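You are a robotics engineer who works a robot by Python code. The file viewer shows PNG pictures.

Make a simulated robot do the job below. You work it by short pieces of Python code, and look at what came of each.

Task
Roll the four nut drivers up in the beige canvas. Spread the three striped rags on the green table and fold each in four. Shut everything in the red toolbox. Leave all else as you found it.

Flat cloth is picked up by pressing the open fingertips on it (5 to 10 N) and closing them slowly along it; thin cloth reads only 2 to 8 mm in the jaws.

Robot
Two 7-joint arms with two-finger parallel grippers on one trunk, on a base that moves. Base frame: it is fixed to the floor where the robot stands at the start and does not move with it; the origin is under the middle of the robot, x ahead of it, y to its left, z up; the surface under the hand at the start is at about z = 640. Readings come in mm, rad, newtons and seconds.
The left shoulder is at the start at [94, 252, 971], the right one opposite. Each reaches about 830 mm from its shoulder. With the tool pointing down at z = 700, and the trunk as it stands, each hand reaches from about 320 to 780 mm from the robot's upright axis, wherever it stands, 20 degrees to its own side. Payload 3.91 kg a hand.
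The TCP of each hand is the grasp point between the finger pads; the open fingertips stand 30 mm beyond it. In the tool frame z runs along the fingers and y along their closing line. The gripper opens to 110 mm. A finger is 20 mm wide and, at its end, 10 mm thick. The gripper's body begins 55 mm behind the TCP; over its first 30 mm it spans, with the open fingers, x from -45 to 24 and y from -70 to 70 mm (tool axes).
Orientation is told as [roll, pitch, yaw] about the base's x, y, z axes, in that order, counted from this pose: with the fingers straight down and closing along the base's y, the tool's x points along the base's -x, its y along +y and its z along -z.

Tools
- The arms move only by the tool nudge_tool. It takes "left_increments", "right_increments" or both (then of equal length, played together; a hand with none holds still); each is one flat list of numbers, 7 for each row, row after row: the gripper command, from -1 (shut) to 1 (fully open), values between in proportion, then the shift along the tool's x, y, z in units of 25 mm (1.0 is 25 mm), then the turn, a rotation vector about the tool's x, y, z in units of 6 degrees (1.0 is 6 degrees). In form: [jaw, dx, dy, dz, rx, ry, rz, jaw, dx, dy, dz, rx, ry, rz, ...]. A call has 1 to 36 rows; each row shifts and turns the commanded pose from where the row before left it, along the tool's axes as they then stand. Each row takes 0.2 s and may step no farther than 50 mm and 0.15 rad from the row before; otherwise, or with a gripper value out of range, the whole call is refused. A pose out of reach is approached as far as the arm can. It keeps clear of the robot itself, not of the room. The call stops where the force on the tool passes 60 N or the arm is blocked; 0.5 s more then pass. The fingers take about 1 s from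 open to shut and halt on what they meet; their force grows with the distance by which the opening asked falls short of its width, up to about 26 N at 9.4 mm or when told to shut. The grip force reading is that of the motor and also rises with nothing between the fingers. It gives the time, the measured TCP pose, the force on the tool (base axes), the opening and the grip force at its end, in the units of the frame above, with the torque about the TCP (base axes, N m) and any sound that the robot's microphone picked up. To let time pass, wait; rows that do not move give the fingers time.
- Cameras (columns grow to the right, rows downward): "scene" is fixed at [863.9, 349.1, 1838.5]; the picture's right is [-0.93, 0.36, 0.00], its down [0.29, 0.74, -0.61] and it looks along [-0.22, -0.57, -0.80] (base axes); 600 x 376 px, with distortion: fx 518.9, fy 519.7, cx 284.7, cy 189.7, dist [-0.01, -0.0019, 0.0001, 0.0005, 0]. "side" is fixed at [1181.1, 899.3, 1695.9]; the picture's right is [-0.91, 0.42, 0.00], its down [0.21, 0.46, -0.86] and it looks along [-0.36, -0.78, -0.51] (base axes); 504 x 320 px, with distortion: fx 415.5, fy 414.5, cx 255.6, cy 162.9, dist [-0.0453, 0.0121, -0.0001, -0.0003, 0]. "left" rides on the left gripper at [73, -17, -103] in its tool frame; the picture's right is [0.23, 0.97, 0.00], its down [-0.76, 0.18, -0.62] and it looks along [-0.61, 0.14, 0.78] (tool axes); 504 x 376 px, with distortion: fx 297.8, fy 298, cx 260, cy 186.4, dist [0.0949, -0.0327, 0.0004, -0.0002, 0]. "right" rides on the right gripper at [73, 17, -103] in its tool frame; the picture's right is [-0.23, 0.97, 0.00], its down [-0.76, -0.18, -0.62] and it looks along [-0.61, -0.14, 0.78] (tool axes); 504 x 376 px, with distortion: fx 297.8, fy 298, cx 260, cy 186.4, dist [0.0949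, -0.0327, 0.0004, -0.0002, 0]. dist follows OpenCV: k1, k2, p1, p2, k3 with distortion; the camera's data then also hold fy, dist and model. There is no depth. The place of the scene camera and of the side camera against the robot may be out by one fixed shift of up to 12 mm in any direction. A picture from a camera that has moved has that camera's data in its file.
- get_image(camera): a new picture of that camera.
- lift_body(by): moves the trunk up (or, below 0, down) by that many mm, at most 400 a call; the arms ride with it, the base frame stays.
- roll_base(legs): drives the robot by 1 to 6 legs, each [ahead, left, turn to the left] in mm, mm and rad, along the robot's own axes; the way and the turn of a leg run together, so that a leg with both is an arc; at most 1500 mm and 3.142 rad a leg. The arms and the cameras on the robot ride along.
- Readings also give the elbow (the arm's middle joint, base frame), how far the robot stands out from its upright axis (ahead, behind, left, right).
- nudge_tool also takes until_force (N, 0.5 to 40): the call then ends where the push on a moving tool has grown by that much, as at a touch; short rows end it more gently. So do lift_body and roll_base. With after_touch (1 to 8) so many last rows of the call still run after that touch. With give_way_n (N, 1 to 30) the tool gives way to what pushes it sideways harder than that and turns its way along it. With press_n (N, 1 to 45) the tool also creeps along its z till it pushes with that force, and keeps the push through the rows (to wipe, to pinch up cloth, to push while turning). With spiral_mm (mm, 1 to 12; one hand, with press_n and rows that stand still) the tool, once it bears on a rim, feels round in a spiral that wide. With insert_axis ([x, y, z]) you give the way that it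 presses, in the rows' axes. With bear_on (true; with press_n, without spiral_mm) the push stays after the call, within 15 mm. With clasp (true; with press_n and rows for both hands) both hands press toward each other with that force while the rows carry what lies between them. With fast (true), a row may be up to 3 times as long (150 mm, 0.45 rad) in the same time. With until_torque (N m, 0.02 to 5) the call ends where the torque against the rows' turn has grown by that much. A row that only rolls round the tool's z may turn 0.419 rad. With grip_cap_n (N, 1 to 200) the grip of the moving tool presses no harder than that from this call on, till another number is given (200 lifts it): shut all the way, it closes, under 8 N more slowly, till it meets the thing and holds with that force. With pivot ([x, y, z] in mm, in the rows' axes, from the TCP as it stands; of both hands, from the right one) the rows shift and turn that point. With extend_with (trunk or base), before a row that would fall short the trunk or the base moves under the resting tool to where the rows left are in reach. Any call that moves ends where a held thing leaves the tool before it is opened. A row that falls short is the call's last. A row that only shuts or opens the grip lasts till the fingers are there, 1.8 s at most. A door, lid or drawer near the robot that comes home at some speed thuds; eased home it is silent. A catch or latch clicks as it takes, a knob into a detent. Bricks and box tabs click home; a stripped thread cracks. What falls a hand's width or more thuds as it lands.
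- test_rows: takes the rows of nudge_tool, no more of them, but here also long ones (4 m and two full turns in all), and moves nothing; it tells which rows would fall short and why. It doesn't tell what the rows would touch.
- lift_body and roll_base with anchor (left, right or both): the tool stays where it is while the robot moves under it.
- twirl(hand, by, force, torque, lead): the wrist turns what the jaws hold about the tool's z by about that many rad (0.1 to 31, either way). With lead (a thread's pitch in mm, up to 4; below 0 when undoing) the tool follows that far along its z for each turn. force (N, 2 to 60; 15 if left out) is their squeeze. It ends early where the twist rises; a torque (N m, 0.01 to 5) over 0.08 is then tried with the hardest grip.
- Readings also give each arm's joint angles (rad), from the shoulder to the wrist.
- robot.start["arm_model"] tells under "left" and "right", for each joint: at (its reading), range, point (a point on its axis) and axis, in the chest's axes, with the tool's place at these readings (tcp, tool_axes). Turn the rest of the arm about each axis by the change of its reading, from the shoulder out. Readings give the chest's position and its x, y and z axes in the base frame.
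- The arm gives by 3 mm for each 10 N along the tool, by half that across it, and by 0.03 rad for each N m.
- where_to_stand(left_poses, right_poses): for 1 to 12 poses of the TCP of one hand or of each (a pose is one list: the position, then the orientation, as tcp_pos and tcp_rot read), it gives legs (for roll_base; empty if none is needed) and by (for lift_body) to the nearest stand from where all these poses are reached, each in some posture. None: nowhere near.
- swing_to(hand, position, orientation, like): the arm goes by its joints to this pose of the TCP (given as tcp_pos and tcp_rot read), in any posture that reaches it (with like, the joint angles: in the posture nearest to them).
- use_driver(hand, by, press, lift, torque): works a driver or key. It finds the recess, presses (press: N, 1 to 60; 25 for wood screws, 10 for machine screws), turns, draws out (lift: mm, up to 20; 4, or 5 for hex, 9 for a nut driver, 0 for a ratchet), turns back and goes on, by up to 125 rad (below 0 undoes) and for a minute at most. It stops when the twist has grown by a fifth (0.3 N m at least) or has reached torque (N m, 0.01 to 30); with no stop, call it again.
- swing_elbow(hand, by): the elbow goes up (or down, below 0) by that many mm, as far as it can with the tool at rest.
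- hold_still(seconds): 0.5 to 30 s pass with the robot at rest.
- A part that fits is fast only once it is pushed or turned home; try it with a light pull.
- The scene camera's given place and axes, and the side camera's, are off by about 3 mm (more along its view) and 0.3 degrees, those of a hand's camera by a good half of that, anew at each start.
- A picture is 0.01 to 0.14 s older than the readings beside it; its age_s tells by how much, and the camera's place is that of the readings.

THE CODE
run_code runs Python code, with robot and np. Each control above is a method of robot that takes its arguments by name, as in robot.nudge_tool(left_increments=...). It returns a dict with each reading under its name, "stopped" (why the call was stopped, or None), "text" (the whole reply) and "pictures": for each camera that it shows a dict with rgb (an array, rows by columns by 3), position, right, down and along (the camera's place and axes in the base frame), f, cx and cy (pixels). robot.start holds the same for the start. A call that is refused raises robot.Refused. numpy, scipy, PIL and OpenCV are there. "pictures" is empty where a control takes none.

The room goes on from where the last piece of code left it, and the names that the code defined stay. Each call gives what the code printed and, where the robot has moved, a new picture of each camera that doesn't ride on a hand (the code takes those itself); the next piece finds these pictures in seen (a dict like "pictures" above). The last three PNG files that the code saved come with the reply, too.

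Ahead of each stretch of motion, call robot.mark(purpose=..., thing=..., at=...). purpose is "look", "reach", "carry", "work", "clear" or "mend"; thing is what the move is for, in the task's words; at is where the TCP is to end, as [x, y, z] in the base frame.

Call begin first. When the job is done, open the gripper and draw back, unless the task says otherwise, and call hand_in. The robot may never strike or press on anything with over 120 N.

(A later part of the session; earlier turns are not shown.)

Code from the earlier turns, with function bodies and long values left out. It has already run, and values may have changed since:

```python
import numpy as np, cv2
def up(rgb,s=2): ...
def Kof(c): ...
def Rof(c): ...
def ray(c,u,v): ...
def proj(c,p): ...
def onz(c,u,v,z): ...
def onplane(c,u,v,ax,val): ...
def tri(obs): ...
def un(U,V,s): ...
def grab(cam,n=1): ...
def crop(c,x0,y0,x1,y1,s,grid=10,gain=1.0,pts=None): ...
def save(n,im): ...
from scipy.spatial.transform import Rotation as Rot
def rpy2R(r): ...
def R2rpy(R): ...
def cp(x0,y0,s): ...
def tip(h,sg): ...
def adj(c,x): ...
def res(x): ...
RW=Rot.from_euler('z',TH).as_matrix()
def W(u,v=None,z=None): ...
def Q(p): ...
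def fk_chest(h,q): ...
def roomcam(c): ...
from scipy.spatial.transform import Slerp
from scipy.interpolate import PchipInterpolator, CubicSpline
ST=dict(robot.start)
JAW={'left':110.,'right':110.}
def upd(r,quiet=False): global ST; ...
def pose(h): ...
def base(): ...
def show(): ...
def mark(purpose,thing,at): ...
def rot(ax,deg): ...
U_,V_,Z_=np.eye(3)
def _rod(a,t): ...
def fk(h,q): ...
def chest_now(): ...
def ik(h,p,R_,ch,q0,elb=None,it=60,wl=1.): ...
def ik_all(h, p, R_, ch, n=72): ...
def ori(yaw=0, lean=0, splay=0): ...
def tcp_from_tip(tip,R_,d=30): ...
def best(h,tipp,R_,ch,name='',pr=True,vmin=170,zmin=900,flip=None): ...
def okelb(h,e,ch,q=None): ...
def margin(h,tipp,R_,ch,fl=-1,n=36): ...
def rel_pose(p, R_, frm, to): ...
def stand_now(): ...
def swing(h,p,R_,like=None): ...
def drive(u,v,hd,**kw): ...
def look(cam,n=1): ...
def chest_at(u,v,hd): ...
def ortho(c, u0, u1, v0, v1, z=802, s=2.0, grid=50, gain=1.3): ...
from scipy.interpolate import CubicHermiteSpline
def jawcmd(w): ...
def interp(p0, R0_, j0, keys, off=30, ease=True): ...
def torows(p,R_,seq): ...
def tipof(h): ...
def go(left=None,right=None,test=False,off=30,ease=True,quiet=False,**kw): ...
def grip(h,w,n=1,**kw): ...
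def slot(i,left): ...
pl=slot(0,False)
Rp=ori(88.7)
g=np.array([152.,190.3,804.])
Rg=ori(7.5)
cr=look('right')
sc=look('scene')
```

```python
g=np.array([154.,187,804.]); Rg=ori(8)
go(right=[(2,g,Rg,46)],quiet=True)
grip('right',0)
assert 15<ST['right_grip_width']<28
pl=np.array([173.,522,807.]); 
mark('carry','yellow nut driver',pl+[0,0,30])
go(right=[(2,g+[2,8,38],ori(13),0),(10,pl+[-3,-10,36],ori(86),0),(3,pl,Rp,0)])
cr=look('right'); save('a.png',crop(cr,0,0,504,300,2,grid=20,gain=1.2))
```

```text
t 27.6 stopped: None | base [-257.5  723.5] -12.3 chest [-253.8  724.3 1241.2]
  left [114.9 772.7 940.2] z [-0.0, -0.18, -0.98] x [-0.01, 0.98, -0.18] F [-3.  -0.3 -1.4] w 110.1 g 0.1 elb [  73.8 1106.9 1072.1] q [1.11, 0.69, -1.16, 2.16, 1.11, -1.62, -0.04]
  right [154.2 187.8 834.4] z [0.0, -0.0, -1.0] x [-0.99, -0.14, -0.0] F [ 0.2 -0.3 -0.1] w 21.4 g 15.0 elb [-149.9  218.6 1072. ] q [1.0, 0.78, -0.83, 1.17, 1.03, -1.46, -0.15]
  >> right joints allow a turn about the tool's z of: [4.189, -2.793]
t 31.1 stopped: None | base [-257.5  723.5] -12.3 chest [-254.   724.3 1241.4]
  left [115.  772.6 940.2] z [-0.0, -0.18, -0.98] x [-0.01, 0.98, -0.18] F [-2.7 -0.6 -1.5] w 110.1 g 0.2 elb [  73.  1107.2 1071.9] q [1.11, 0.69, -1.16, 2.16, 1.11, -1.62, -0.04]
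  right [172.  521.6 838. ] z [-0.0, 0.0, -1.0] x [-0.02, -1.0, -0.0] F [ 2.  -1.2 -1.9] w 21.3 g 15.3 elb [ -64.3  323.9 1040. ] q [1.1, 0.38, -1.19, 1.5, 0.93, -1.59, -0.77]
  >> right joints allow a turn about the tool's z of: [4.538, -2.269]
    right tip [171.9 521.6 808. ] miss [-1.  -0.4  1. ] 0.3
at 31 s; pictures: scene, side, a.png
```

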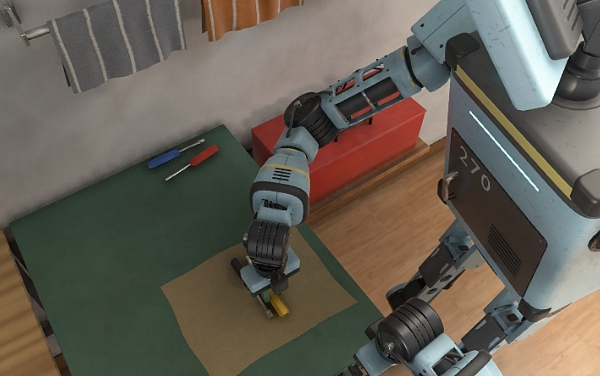

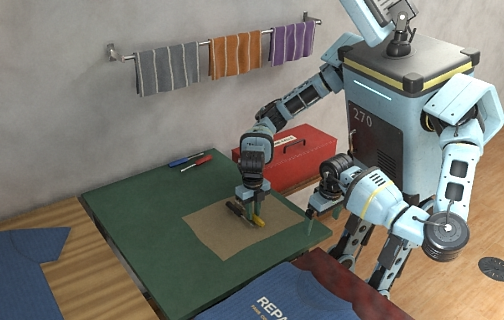

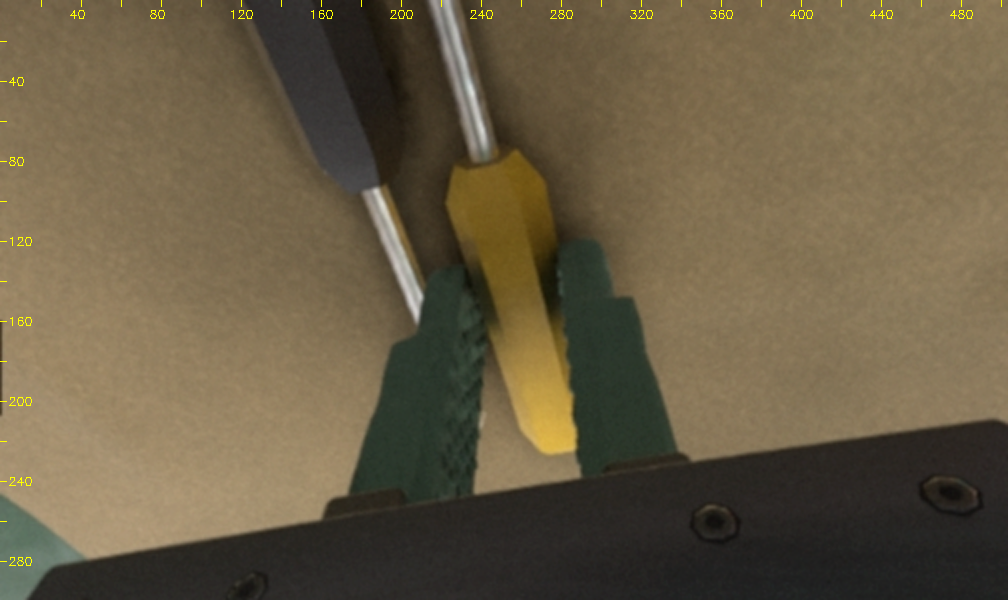

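```python
mark('clear','yellow nut driver',pl+[0,0,60])
grip('right',27)
g=np.array([121.5,85.5,804.]); Rg=ori(10,0,4)
mark('reach','red nut driver',g+[0,0,30])
go(right=[(2,pl+[-2,-2,36],ori(86),28),(12,g+[2,10,42],ori(12,0,4),44),(1,g+[0,2,28],Rg,44)])
cr=look('right'); sc=look('scene')
save('a.png',np.hstack([ortho(cr,60,260,-20,180,z=811,s=3,grid=20),ortho(sc,60,260,370,620,z=813,s=3,grid=20)]))
```

```text
t 32.1 stopped: None | base [-257.5  723.5] -12.3 chest [-254.   724.3 1241.4]
  left [114.9 772.7 940.1] z [-0.0, -0.18, -0.98] x [-0.01, 0.98, -0.18] F [-2.8 -0.4 -1.5] w 110.1 g 0.0 elb [  73.  1107.2 1071.9] q [1.11, 0.69, -1.16, 2.16, 1.11, -1.62, -0.04]
  right [172.  521.5 838.1] z [-0.0, 0.0, -1.0] x [-0.02, -1.0, -0.0] F [ 1.9 -1.  -1.5] w 27.4 g 0.1 elb [ -64.3  323.9 1040. ] q [1.1, 0.38, -1.19, 1.51, 0.93, -1.59, -0.77]
  >> right joints allow a turn about the tool's z of: [4.538, -2.269]
Traceback (most recent call last):
  File "code22", line 6, in <module>
    go(right=[(2,pl+[-2,-2,36],ori(86),28),(12,g+[2,10,42],ori(12,0,4),44),(1,g+[0,2,28],Rg,44)])
    ~~^^^^^^^^^^^^^^^^^^^^^^^^^^^^^^^^^^^^^^^^^^^^^^^^^^^^^^^^^^^^^^^^^^^^^^^^^^^^^^^^^^^^^^^^^^^
  File "code18", line 28, in go
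    p,R_=pose(h); seqs[h]=interp(p,R_,JAW[h],k,off,ease); a[h+'_increments']=torows(p,R_,seqs[h])
                                                                             ~~~~~~^^^^^^^^^^^^^^
  File "code18", line 19, in torows
    assert np.linalg.norm(d)<49.9 and np.linalg.norm(w)<.1499,('row too long',len(out)//7,np.linalg.norm(d),np.linalg.norm(w))
           ^^^^^^^^^^^^^^^^^^^^^^^^^^^^^^^^^^^^^^^^^^^^^^^^^^
AssertionError: ('row too long', 8, np.float64(50.07655774897453), np.float64(0.10776329833688912))
at 32 s; pictures: scene, side
```

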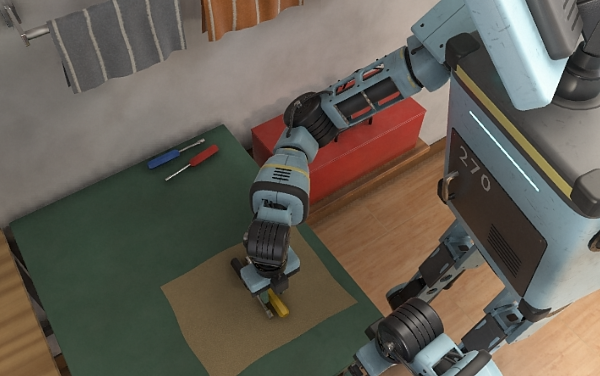

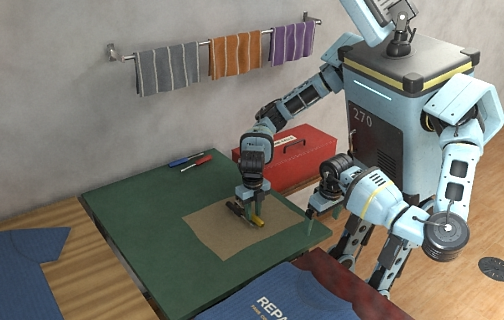

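```python
def go(left=None,right=None,test=False,off=30,ease=True,quiet=False,**kw):
    K={h:[list(x) for x in k] for h,k in(('left',left),('right',right)) if k is not None}
    for _ in range(60):
        a={};seqs={}
        try:
            for h,k in K.items():
                p,R_=pose(h); seqs[h]=interp(p,R_,JAW[h],k,off,ease); a[h+'_increments']=torows(p,R_,seqs[h])
            break
        except AssertionError as e:
            i=int(np.searchsorted(np.cumsum([x[0] for x in k]),e.args[0][1],side='right'))
            for kk in K.values(): kk[i][0]+=1
    n=len(seqs[h]); assert n<=36,n
    if test:
        r=robot.test_rows(**a); print(n,'rows:',r['text']); return r
    r=upd(robot.nudge_tool(**a,**kw),True)
    if not quiet: show(list(K))
    for h in seqs:
        JAW[h]=seqs[h][-1][2]; p,R_=pose(h)
        if not quiet or r['stopped']: print('   ',h,r['stopped'],'tip',tipof(h),'miss',p-seqs[h][-1][0],round(np.degrees(np.linalg.norm(Rot.from_matrix(R_.T@seqs[h][-1][1]).as_rotvec())),1))
    return r
def show(hs=('left','right')):
    print('t',ST['time_s'],'stopped:',ST['stopped'],'| base',base()[0],round(np.degrees(base()[1]),1))
    for h in hs:
        p,R_=pose(h)
        print(' ',h,'tip',tipof(h),'z',R_[:,2].round(2).tolist(),'F',np.array(ST[h+'_wrist_force'])@RW,'w',ST[h+'_grip_width'],'g',ST[h+'_grip_force'],'elb',Q(ST[h+'_elbow']).round(0),'q',np.round(ST[h+'_joint angles'],1).tolist())
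    std=('time_s','left_','right_','trunk','robot x','stands','chest','left joints allow','right joints allow')
    ex=[l for l in ST['text'].split('\n') if not l.startswith(std)]
    if ex: print('  >>',' | '.join(ex))
def grip(h,w,n=1,**kw):
    hs=['left','right'] if h=='both' else [h]
    r=upd(robot.nudge_tool(**{k+'_increments':[jawcmd(w),0,0,0,0,0,0]*n for k in hs},**kw),True); show(hs)
    for k in hs: JAW[k]=w
    return r
go(right=[(2,pl+[-2,-2,36],ori(86),28),(12,g+[2,10,42],ori(12,0,4),44),(1,g+[0,2,28],Rg,44)])
cr=look('right'); sc=look('scene')
save('a.png',np.hstack([ortho(cr,60,260,-20,180,z=811,s=3,grid=20),ortho(sc,60,260,370,620,z=813,s=3,grid=20)]))
```

```text
t 35.8 stopped: None | base [-257.5  723.5] -12.3
  right tip [123.3  87.9 831.9] z [-0.0, -0.07, -1.0] F [ 0.6 -0.1 -0.3] w 44.2 g 0.2 elb [-168.  195. 1099.] q [1.0, 0.9, -0.8, 1.0, 1.1, -1.4, -0.4]
    right None tip [123.3  87.9 831.9] miss [ 1.8  0.3 -0.1] 0.2
at 36 s; pictures: scene, side, a.png
```

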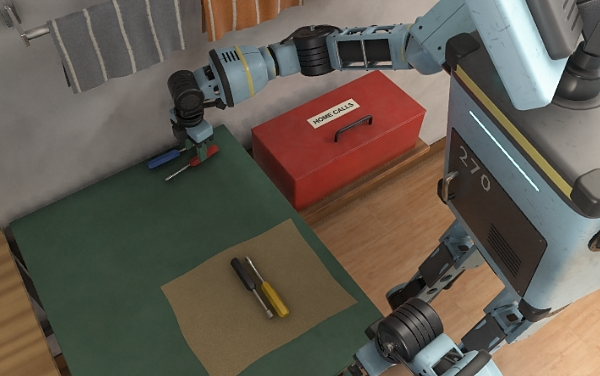

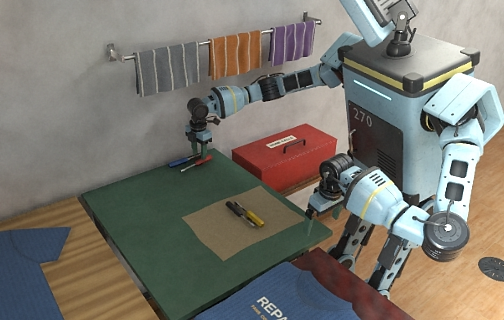

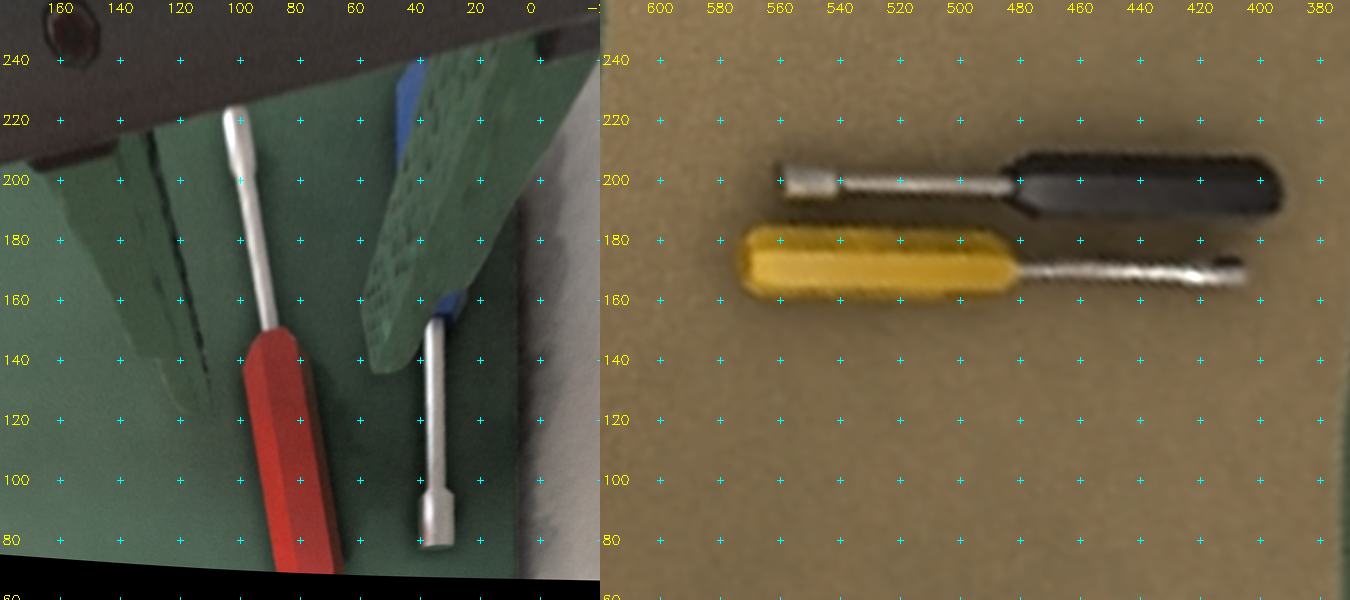

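```python
g=np.array([121.5,84.8,804.5])
go(right=[(2,g,Rg,44)],quiet=True)
grip('right',0)
assert 15<ST['right_grip_width']<28
pl=np.array([146.,460,807.5]); Rp4=rot(Z_,88.7-10)@Rg
mark('carry','red nut driver',pl+[0,0,30])
go(right=[(2,g+[2,10,42],rot(Z_,4)@Rg,0),(11,pl+[-3,-10,38],rot(Z_,-3)@Rp4,0),(3,pl,Rp4,0)])
mark('clear','red nut driver',pl+[0,0,60])
grip('right',27)
g=np.array([184.,35.5,811.]); Rg=ori(0,0,27)
gt=g+5*Rg[:,2]
mark('reach','blue nut driver',gt-30*Rg[:,2])
go(right=[(2,pl+[-2,-2,38],rot(Z_,-3)@Rp4,28),(12,gt-45*Rg[:,2]+[0,10,5],ori(3,0,26),38),(1,gt-32*Rg[:,2],Rg,38)])
cr=look('right'); sc=look('scene')
save('a.png',np.hstack([ortho(cr,60,260,-20,180,z=811,s=3,grid=20),ortho(sc,60,260,370,620,z=813,s=3,grid=20)]))
```

```text
t 38.6 stopped: None | base [-257.5  723.5] -12.3
  right tip [121.1  84.3 804.7] z [0.01, -0.07, -1.0] F [ 0.3 -0.4 -0.2] w 21.6 g 15.6 elb [-164.  201. 1089.] q [1.0, 0.9, -0.8, 1.0, 1.0, -1.4, -0.4]
t 42.3 stopped: None | base [-257.5  723.5] -12.3
  right tip [145.5 460.6 806. ] z [0.06, -0.01, -1.0] F [ 2.  -1.2 -2.1] w 21.4 g 15.2 elb [-109.  272. 1039.] q [1.0, 0.6, -1.2, 1.7, 0.9, -1.5, -0.8]
    right None tip [145.5 460.6 806. ] miss [-0.3  0.6 -1.5] 0.4
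t 42.8 stopped: None | base [-257.5  723.5] -12.3
  right tip [145.5 460.6 805.8] z [0.06, -0.01, -1.0] F [ 2.  -1.1 -1.5] w 26.6 g 0.1 elb [-109.  272. 1039.] q [1.0, 0.6, -1.2, 1.7, 0.9, -1.5, -0.8]
t 46.3 stopped: None | base [-257.5  723.5] -12.3
  right tip [183.1  47.4 837.4] z [0.0, -0.45, -0.89] F [-0.4  0.6 -0.1] w 36.5 g 0.0 elb [-109.  232. 1093.] q [1.2, 0.7, -0.9, 0.8, 0.6, -1.3, -0.1]
    right None tip [183.1  47.4 837.4] miss [-1.  -0.4  2.3] 0.3
at 46 s; pictures: scene, side, a.png
```

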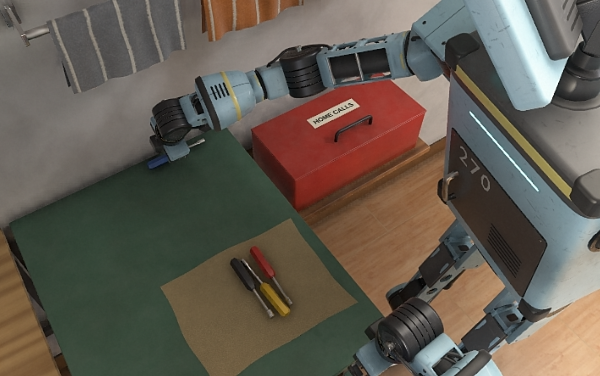

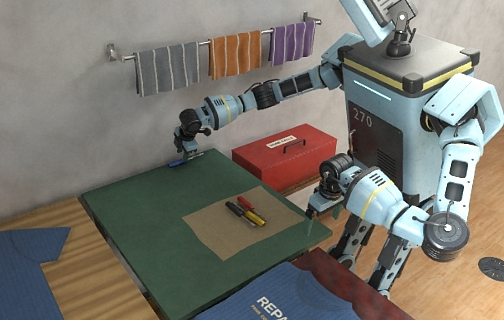

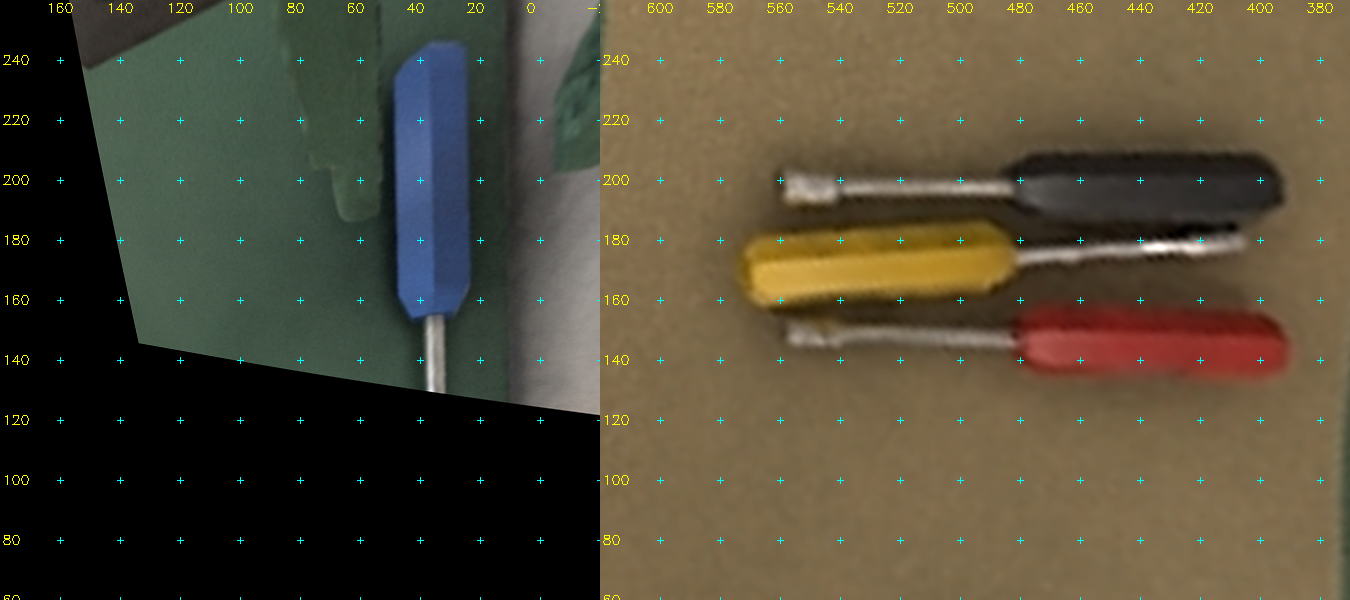

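```python
Rg=ori(0,0,24); g=np.array([184.,35.8,811.]); gt=g+6*Rg[:,2]-2*Rg[:,1]
go(right=[(2,gt-12*Rg[:,2],Rg,33)],quiet=True)
go(right=[(3,gt,Rg,33)],until_force=3,ease=False)
grip('right',0)
cr=look('right'); save('a.png',crop(cr,0,0,504,300,2,grid=20,gain=1.4))
```

```text
t 48.3 stopped: None | base [-257.5  723.5] -12.3
  right tip [184.   30.4 806.5] z [-0.0, -0.41, -0.91] F [ 0.   0.  -0.1] w 32.5 g 0.0 elb [ -78.  256. 1096.] q [1.2, 0.6, -0.9, 0.5, 0.6, -1.2, -0.3]
    right None tip [184.   30.4 806.5] miss [ 0.1 -1.1  0.2] 0.2
t 49.5 stopped: None | base [-257.5  723.5] -12.3
  right tip [184.1  30.7 806.5] z [-0.0, -0.41, -0.91] F [-0.  -0.2 -0.1] w 19.4 g 14.9 elb [ -78.  255. 1096.] q [1.2, 0.6, -0.9, 0.5, 0.6, -1.2, -0.3]
at 50 s; pictures: scene, side, a.png
```

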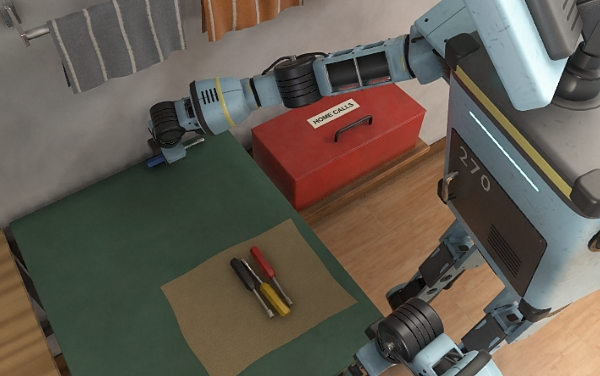

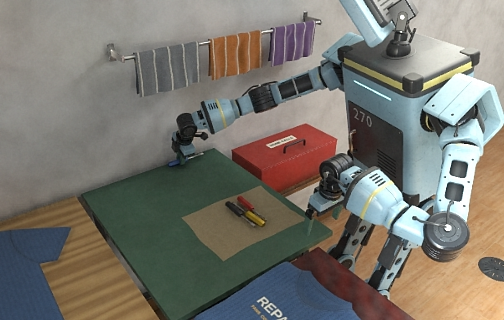

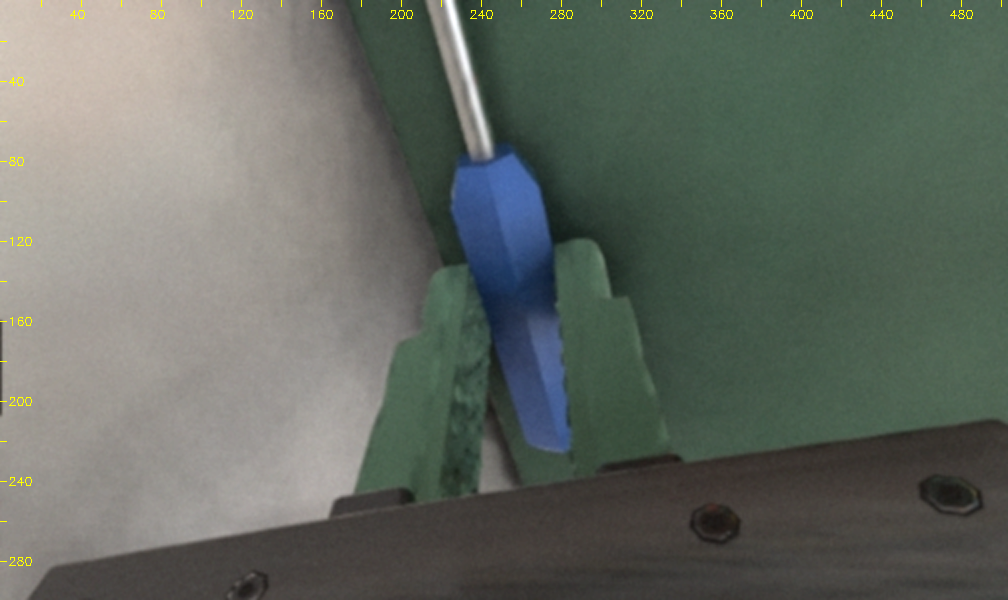

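```python
g=tipof('right'); Rp4=rot(Z_,88.7)@Rg; pl=np.array([126.,522,809.])
mark('carry','blue nut driver',pl-30*Rp4[:,2])
go(right=[(2,g+[0,16,40],rot(Z_,3)@Rg,0),(13,pl+[-8,-10,36],rot(Z_,-3)@Rp4,0),(3,pl,Rp4,0)])
mark('clear','blue nut driver',pl+[-20,0,70])
grip('right',26)
```

```text
t 53.6 stopped: None | base [-257.5  723.5] -12.3
  right tip [125.6 522.5 808.6] z [0.41, -0.01, -0.91] F [ 2.1 -1.2 -2.1] w 19.4 g 15.3 elb [-138.  268. 1021.] q [0.9, 0.6, -1.3, 2.0, 0.5, -1.4, -0.5]
    right None tip [125.6 522.5 808.6] miss [-0.5  0.4 -0.5] 0.5
t 54.1 stopped: None | base [-257.5  723.5] -12.3
  right tip [125.6 522.5 808.1] z [0.41, -0.01, -0.91] F [ 2.  -1.2 -1.4] w 26.2 g 0.0 elb [-136.  270. 1021.] q [0.9, 0.6, -1.3, 2.0, 0.5, -1.4, -0.5]
at 54 s; pictures: scene, side
```

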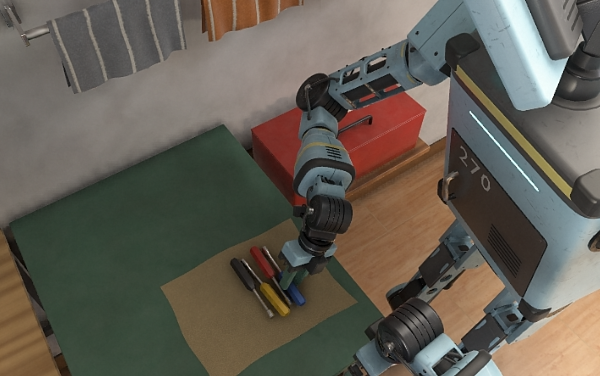

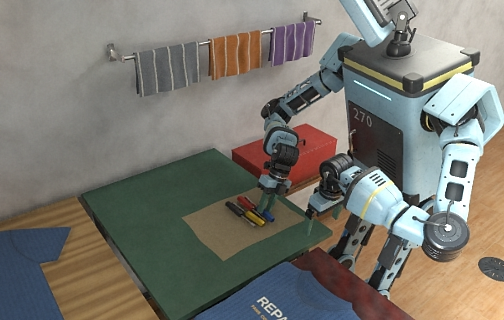

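```python
ch=chest_now()
for u,zz,l in[(45,802,0),(110,880,0),(215,830,5),(215,805,15)]:
    print(u,[ (h,np.round(margin(h,(u,v,zz),ori(yw,l,0),ch,n=48)[1],2)) for h,v,yw in(('right',390,135),('left',606,-135))])
dR=np.array([1,1,0])/2**.5; dL=np.array([1,-1,0])/2**.5
cR=np.array([21.5,367.5,802]); cL=np.array([23.7,630,802])
hR=cR+27*dR+[0,0,18]; hL=cL+27*dL+[0,0,18]
RR=ori(135); RL=ori(-135)
t0=tipof('right')
kr=[(2,t0+[-14,-3,36],rot(Z_,3)@Rp4,28),(5,hR+[6,8,14],ori(131,-2),32),(2,hR,RR,32)]
kl=[(2,tipof('left')+[-12,-25,-6],ori(-98,0,9),85),(5,hL+[5,10,16],ori(-131,0,1),32),(2,hL,RL,32)]
r=go(left=kl,right=kr,test=True)
```

```text
45 [('right', np.float64(0.55)), ('left', np.float64(0.5))]
110 [('right', np.float64(0.65)), ('left', np.float64(0.53))]
215 [('right', np.float64(0.72)), ('left', np.float64(0.44))]
215 [('right', np.float64(0.61)), ('left', np.float64(0.33))]
10 rows: every row is in reach
at 54 s; pictures: scene, side
```

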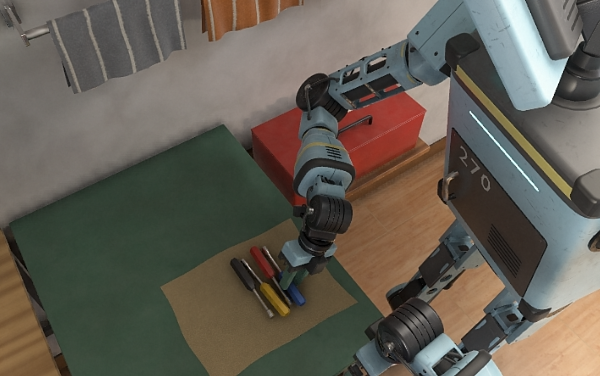

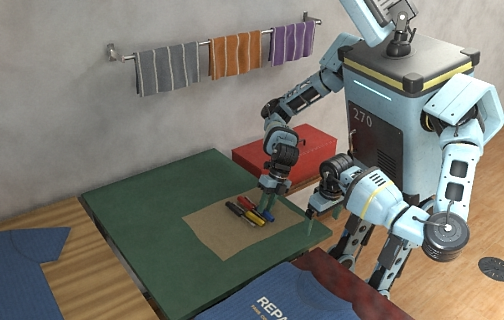

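```python
mark('reach','beige canvas',hR+[0,0,30])
go(left=kl,right=kr)
cl,cr,sc=look('left'),look('right'),look('scene')
def fingerpts(h,z=None):
    p,R_=pose(h); w=ST[h+'_grip_width']/2; t=p+30*R_[:,2]
    o=np.array([t+R_@np.array([x,s*y,0]) for s in(1,-1) for x,y in((10,w),(10,w+10),(-10,w+10),(-10,w))])
    if z is not None: o[:,2]=z
    return o
def ortho2(c,u0,u1,v0,v1,z=802,s=3,grid=20,hs=('left','right'),gain=1.3):
    im=ortho(c,u0,u1,v0,v1,z,s,grid,gain)
    for h in hs:
        f=fingerpts(h)
        for k in(0,4): cv2.polylines(im,[np.array([[(v1-a[1])*s,(u1-a[0])*s] for a in f[k:k+4]]).astype(np.int32)],True,(255,0,255),1)
    return im
save('a.png',np.hstack([ortho2(cl,-20,140,520,680,s=4),ortho2(cr,-20,140,320,480,s=4)]))
save('b.png',ortho2(sc,0,260,340,650,z=813,s=3))
```

```text
t 56.6 stopped: None | base [-257.5  723.5] -12.3
  left tip [ 43.  610.  820.1] z [0.01, 0.0, -1.0] F [-4.3 -1.1 -1.4] w 32.2 g 0.1 elb [  86.  916. 1042.] q [1.2, 0.1, -1.5, 1.7, 0.9, -1.6, -0.6]
  right tip [ 40.5 385.7 819.1] z [0.0, 0.01, -1.0] F [ 2.9 -1.7 -2.4] w 32.3 g 0.1 elb [-186.  184. 1107.] q [1.1, 1.0, -1.4, 2.0, 1.1, -1.4, -1.5]
    left None tip [ 43.  610.  820.1] miss [-0.  -0.9  0.1] 0.4
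    right None tip [ 40.5 385.7 819.1] miss [-0.2 -1.2 -0.9] 0.6
at 57 s; pictures: scene, side, a.png, b.png
```

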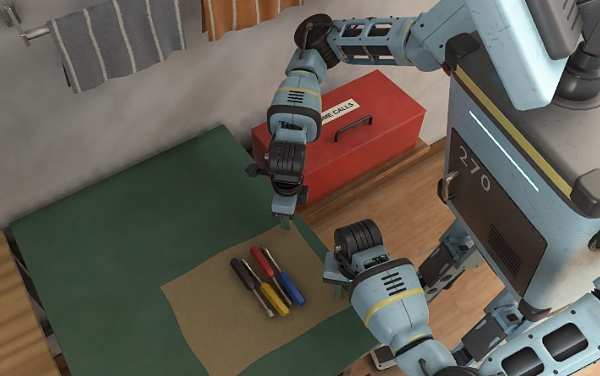

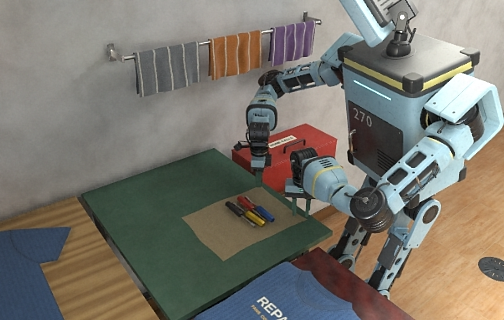

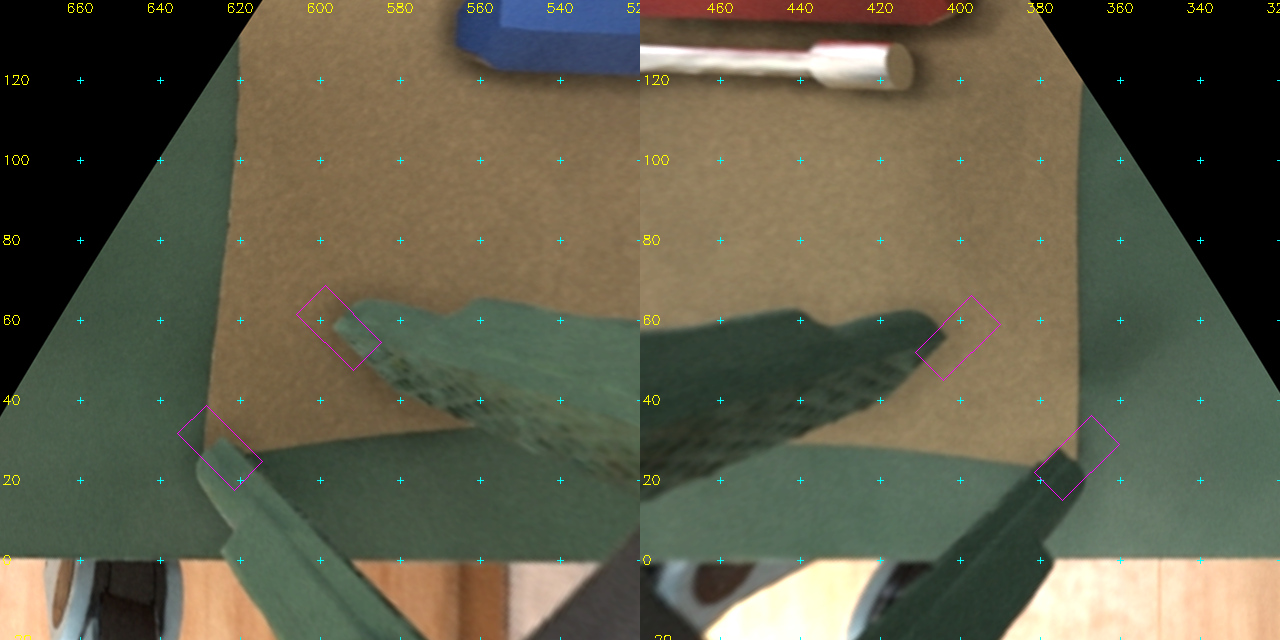

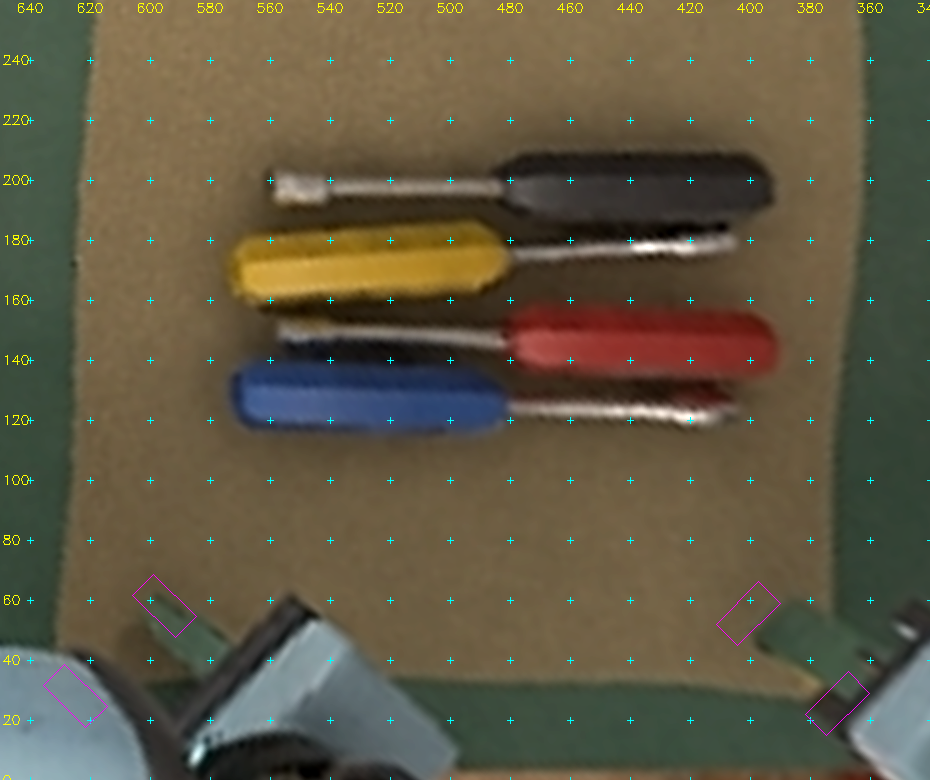

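```python
pR_=np.array([23,371,804.])+28*dR; pL_=np.array([24,629.5,804.])+28*dL
go(left=[(2,pL_,RL,32)],right=[(2,pR_,RR,32)],quiet=True)
def pinch(spec,press=7,pre=4,n=7,post=2,wend=0):
    # spec: hand -> room-frame shift of the TCP while the fingers close
    a={}
    for h,d in spec.items():
        p,R_=pose(h); w0=JAW[h]; dt=R_.T@np.array(d,float)/25; rows=[]
        rows+=[jawcmd(w0),0,0,0,0,0,0]*pre
        for i in range(n): rows+=[jawcmd(w0+(wend-w0)*(i+1)/n),*(dt/n),0,0,0]
        rows+=[jawcmd(wend),0,0,0,0,0,0]*post
        a[h+'_increments']=[float(x) for x in rows]; JAW[h]=wend
    r=upd(robot.nudge_tool(**a,press_n=press,grip_cap_n=200),True); show(list(spec)); return r
mark('work','beige canvas',pR_+[0,0,28])
pinch({'left':12*dL,'right':12*dR})
cl,cr=look('left'),look('right')
save('a.png',np.hstack([crop(cl,60,0,420,260,2,grid=0,gain=1.4),crop(cr,80,0,440,260,2,grid=0,gain=1.4)]))
```

```text
t 60.0 stopped: None | base [-257.5  723.5] -12.3
  left tip [ 50.9 601.8 804.4] z [-0.01, 0.0, -1.0] F [-6.   0.2  6.6] w 1.1 g 25.5 elb [  82.  908. 1039.] q [1.2, 0.1, -1.5, 1.6, 0.9, -1.6, -0.6]
  right tip [ 50.8 399.2 796.2] z [0.0, -0.0, -1.0] F [ 0.9 -3.5  7.5] w 1.9 g 26.1 elb [-170.  199. 1090.] q [1.1, 0.9, -1.4, 1.9, 1.0, -1.4, -1.5]
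at 60 s; pictures: scene, side, a.png
```

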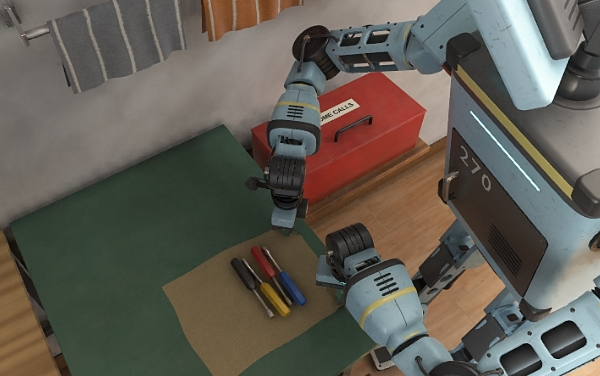

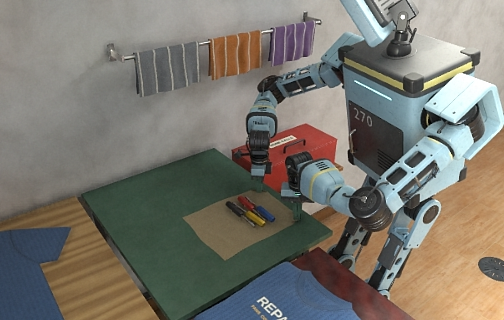

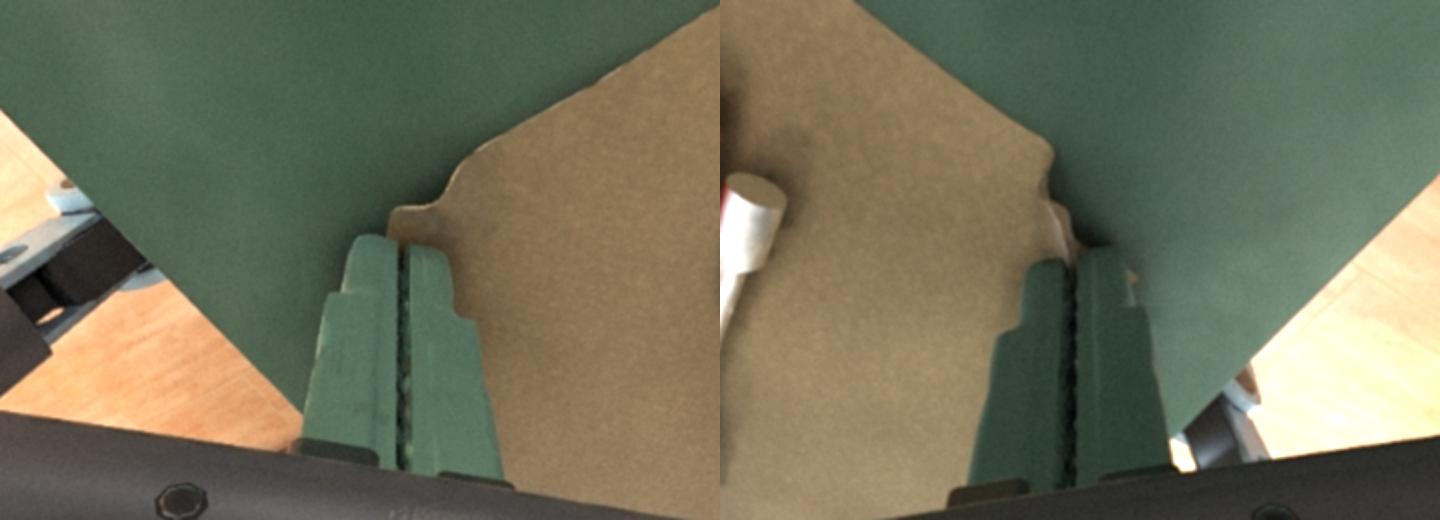

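```python
DZ={'left':3.,'right':-5.}
def both(keys,vl,vr,yl,yr,**kw):
    # keys: (rows,u,z,lean,jaw[,extra spread])
    K={}
    for h,v,yw,sg in(('left',vl,yl,1),('right',vr,yr,-1)):
        K[h]=[(k[0],[k[1],v+sg*(k[5] if len(k)>5 else 0)-.022*(k[1]-50),k[2]+DZ[h]],ori(yw,k[3]),k[4]) for k in keys]
    return go(left=K['left'],right=K['right'],**kw)
def views(name='a.png',box=(130,200,400,376),dbox=(150,150,340,280)):
    global cl,cr,sc,sd
    cl,cr,sc,sd=look('left'),look('right'),look('scene',2),look('side',2)
    a=np.hstack([crop(cl,0,0,504,280,1.5,grid=0,gain=1.4),crop(cr,0,0,504,280,1.5,grid=0,gain=1.4)])
    b1=crop(sc,*box,4,grid=0,gain=1.4); b2=crop(sd,*dbox,4,grid=0,gain=1.4)
    H=460; b=np.hstack([cv2.resize(x,(int(x.shape[1]*H/x.shape[0]),H)) for x in(b1,b2)])
    Wd=max(a.shape[1],b.shape[1]); pad=lambda x:np.pad(x,((0,0),(0,Wd-x.shape[1]),(0,0)))
    save(name,np.vstack([pad(a),pad(b)]))
mark('work','beige canvas',[165,399,880])
both([(3,66,845,0,0,1),(4,115,872,4,0,2),(4,165,853,10,0,2)],602,399,-135,135)
views()
```

```text
t 62.7 stopped: None | base [-257.5  723.5] -12.3
  left tip [166.  601.9 853.4] z [-0.17, -0.01, -0.98] F [-4.1 -1.  -1.6] w 1.1 g 26.6 elb [ 107.  896. 1082.] q [1.3, 0.1, -1.3, 1.2, 1.2, -1.6, -1.0]
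  right tip [166.1 395.8 844.8] z [-0.17, -0.0, -0.99] F [ 2.7 -2.1 -2.5] w 1.9 g 26.0 elb [ -70.  260. 1103.] q [1.3, 0.6, -1.3, 1.4, 1.3, -1.6, -1.8]
    left None tip [166.  601.9 853.4] miss [ 0.9  0.6 -2.6] 0.5
    right None tip [166.1 395.8 844.8] miss [ 1.   1.5 -3.1] 0.3
at 63 s; pictures: scene, side, a.png
```

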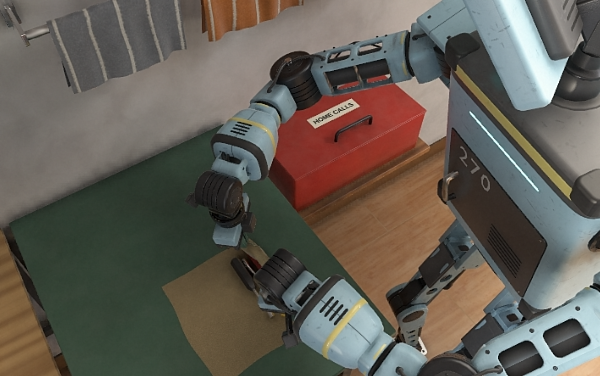

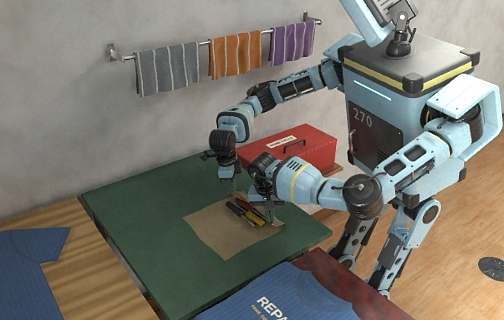

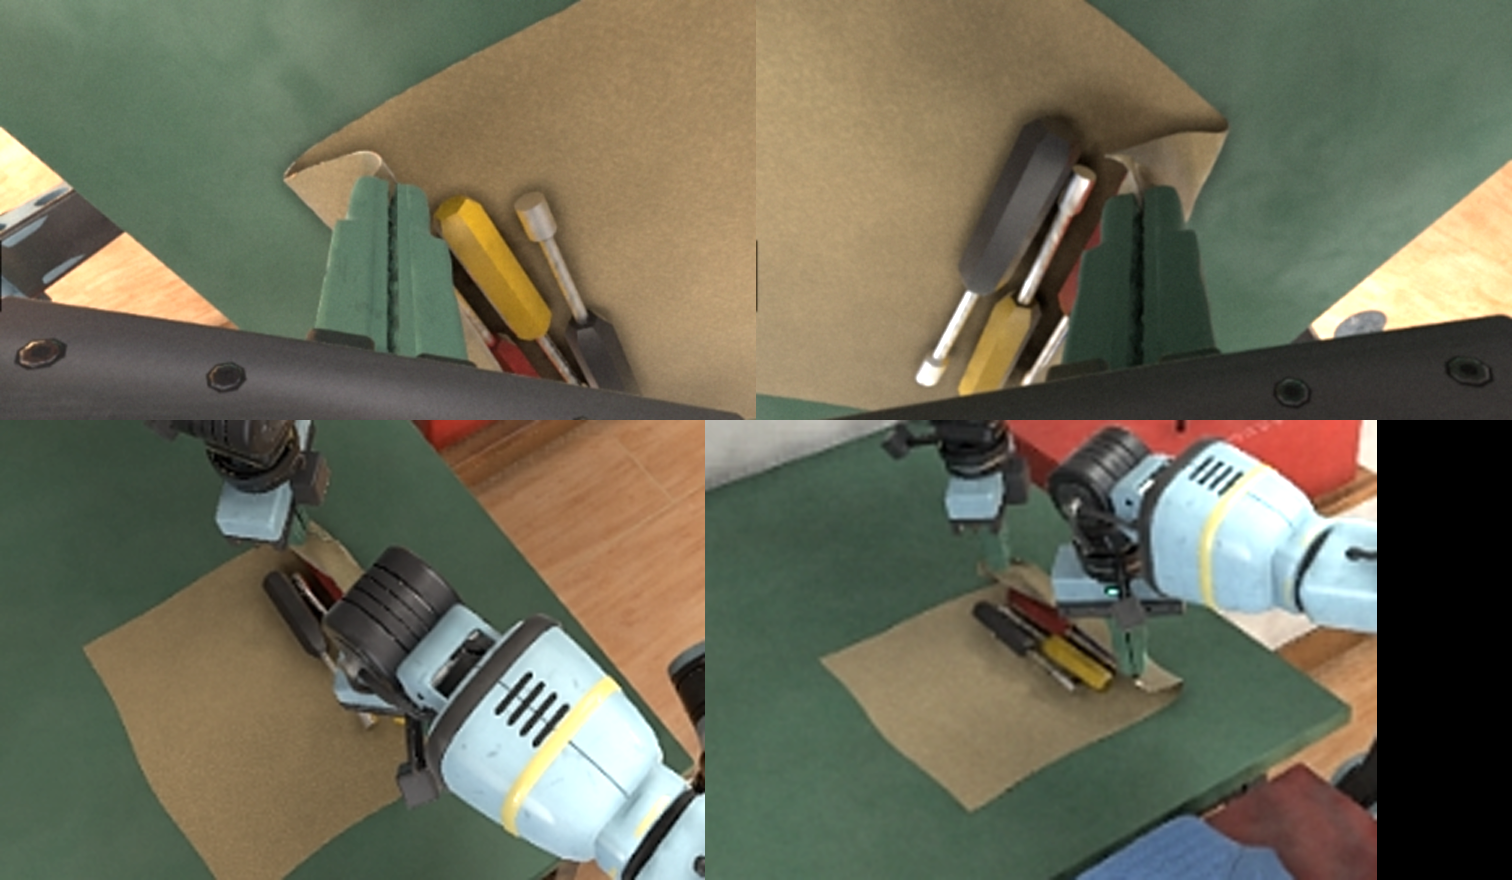

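```python
sd=look('side',6); sc=look('scene',4)
save('a.png',np.hstack([crop(sd,205,170,300,245,9,grid=0,gain=1.5),crop(sc,215,220,310,330,6,grid=0,gain=1.7)[:660].repeat(1,0)[:660].copy() if False else cv2.resize(crop(sc,215,220,310,330,6,grid=0,gain=1.7),(583,675))]))
save('b.png',np.hstack([ortho(sc,60,400,330,660,802,2,20),ortho(sd,60,400,330,660,802,2,20)]))
```

```text
at 63 s; pictures: a.png, b.png
```

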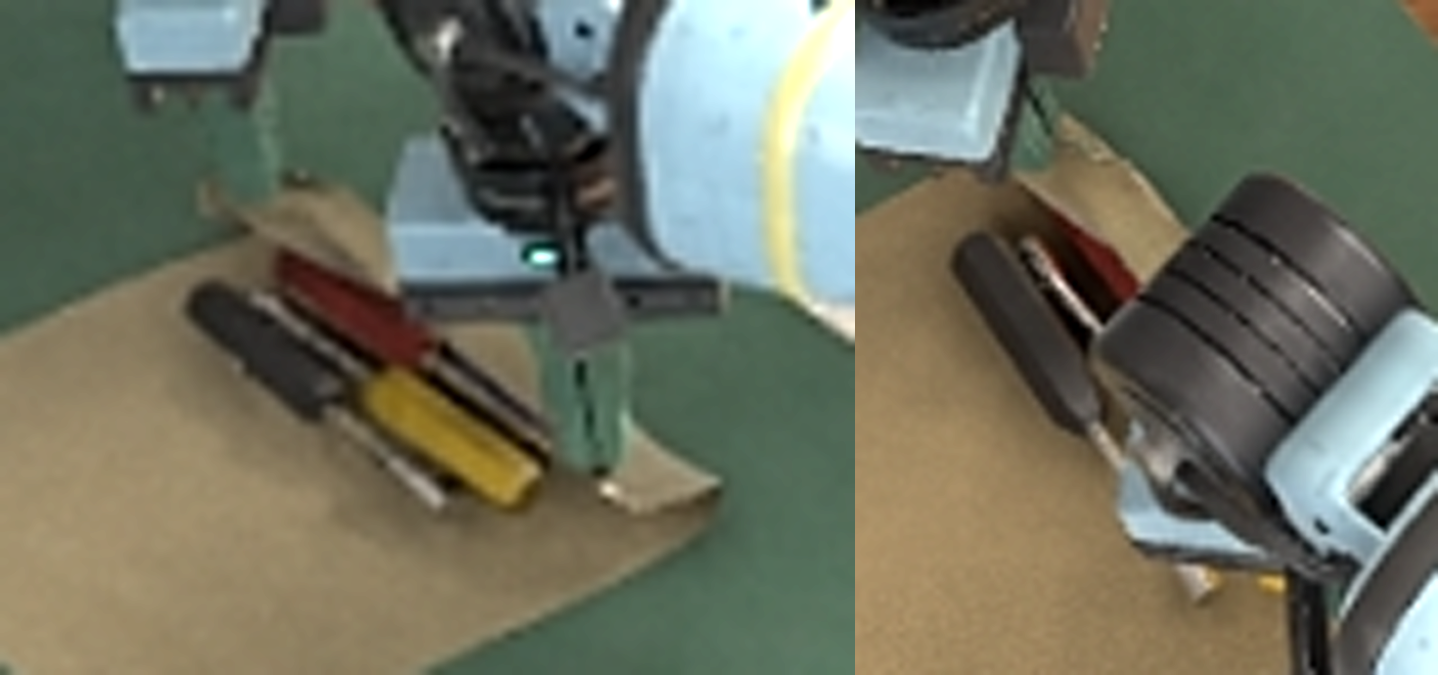

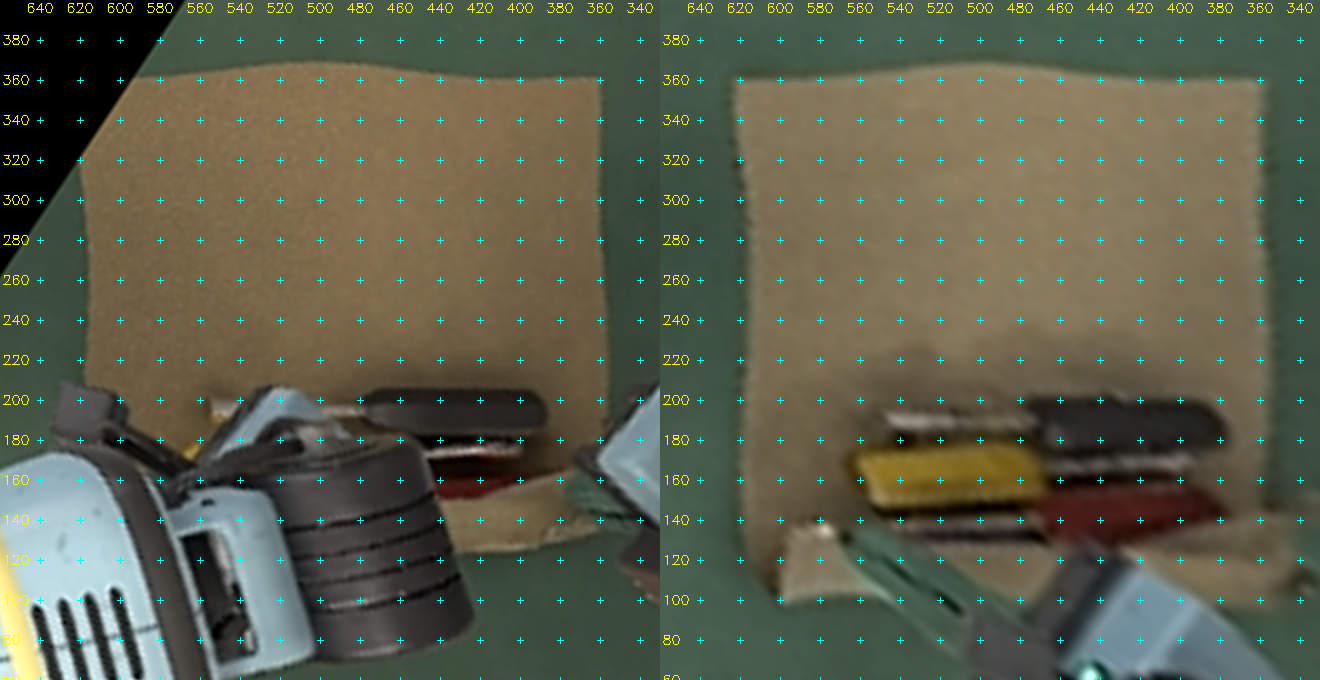

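```python
mark('work','beige canvas',[230,395,875])
both([(4,200,850,13,0,3),(4,226,846,15,0,3)],602,399,-135,135)
views()
sd=look('side',4); sc=look('scene',3)
save('b.png',np.hstack([crop(sd,195,170,290,245,9,grid=0,gain=1.5),ortho(sc,63,400,330,660,802,2,20)[:675] if False else cv2.resize(ortho(sc,60,400,330,660,802,2,20),(655,675))]))
```

```text
t 64.9 stopped: None | base [-257.5  723.5] -12.3
  left tip [225.3 601.2 848. ] z [-0.26, 0.01, -0.97] F [-4.7 -2.  -1.5] w 1.1 g 25.9 elb [ 102.  846. 1107.] q [1.4, -0.1, -1.3, 0.8, 1.3, -1.6, -1.3]
  right tip [225.5 392.5 841. ] z [-0.26, -0.0, -0.96] F [ 2.3 -1.5 -2.5] w 1.9 g 25.9 elb [ -12.  331. 1114.] q [1.4, 0.3, -1.3, 0.9, 1.3, -1.7, -2.1]
    left None tip [225.3 601.2 848. ] miss [-0.7 -0.2 -1. ] 0.5
    right None tip [225.5 392.5 841. ] miss [-0.4  0.5 -0.1] 0.3
at 65 s; pictures: scene, side, a.png, b.png
```

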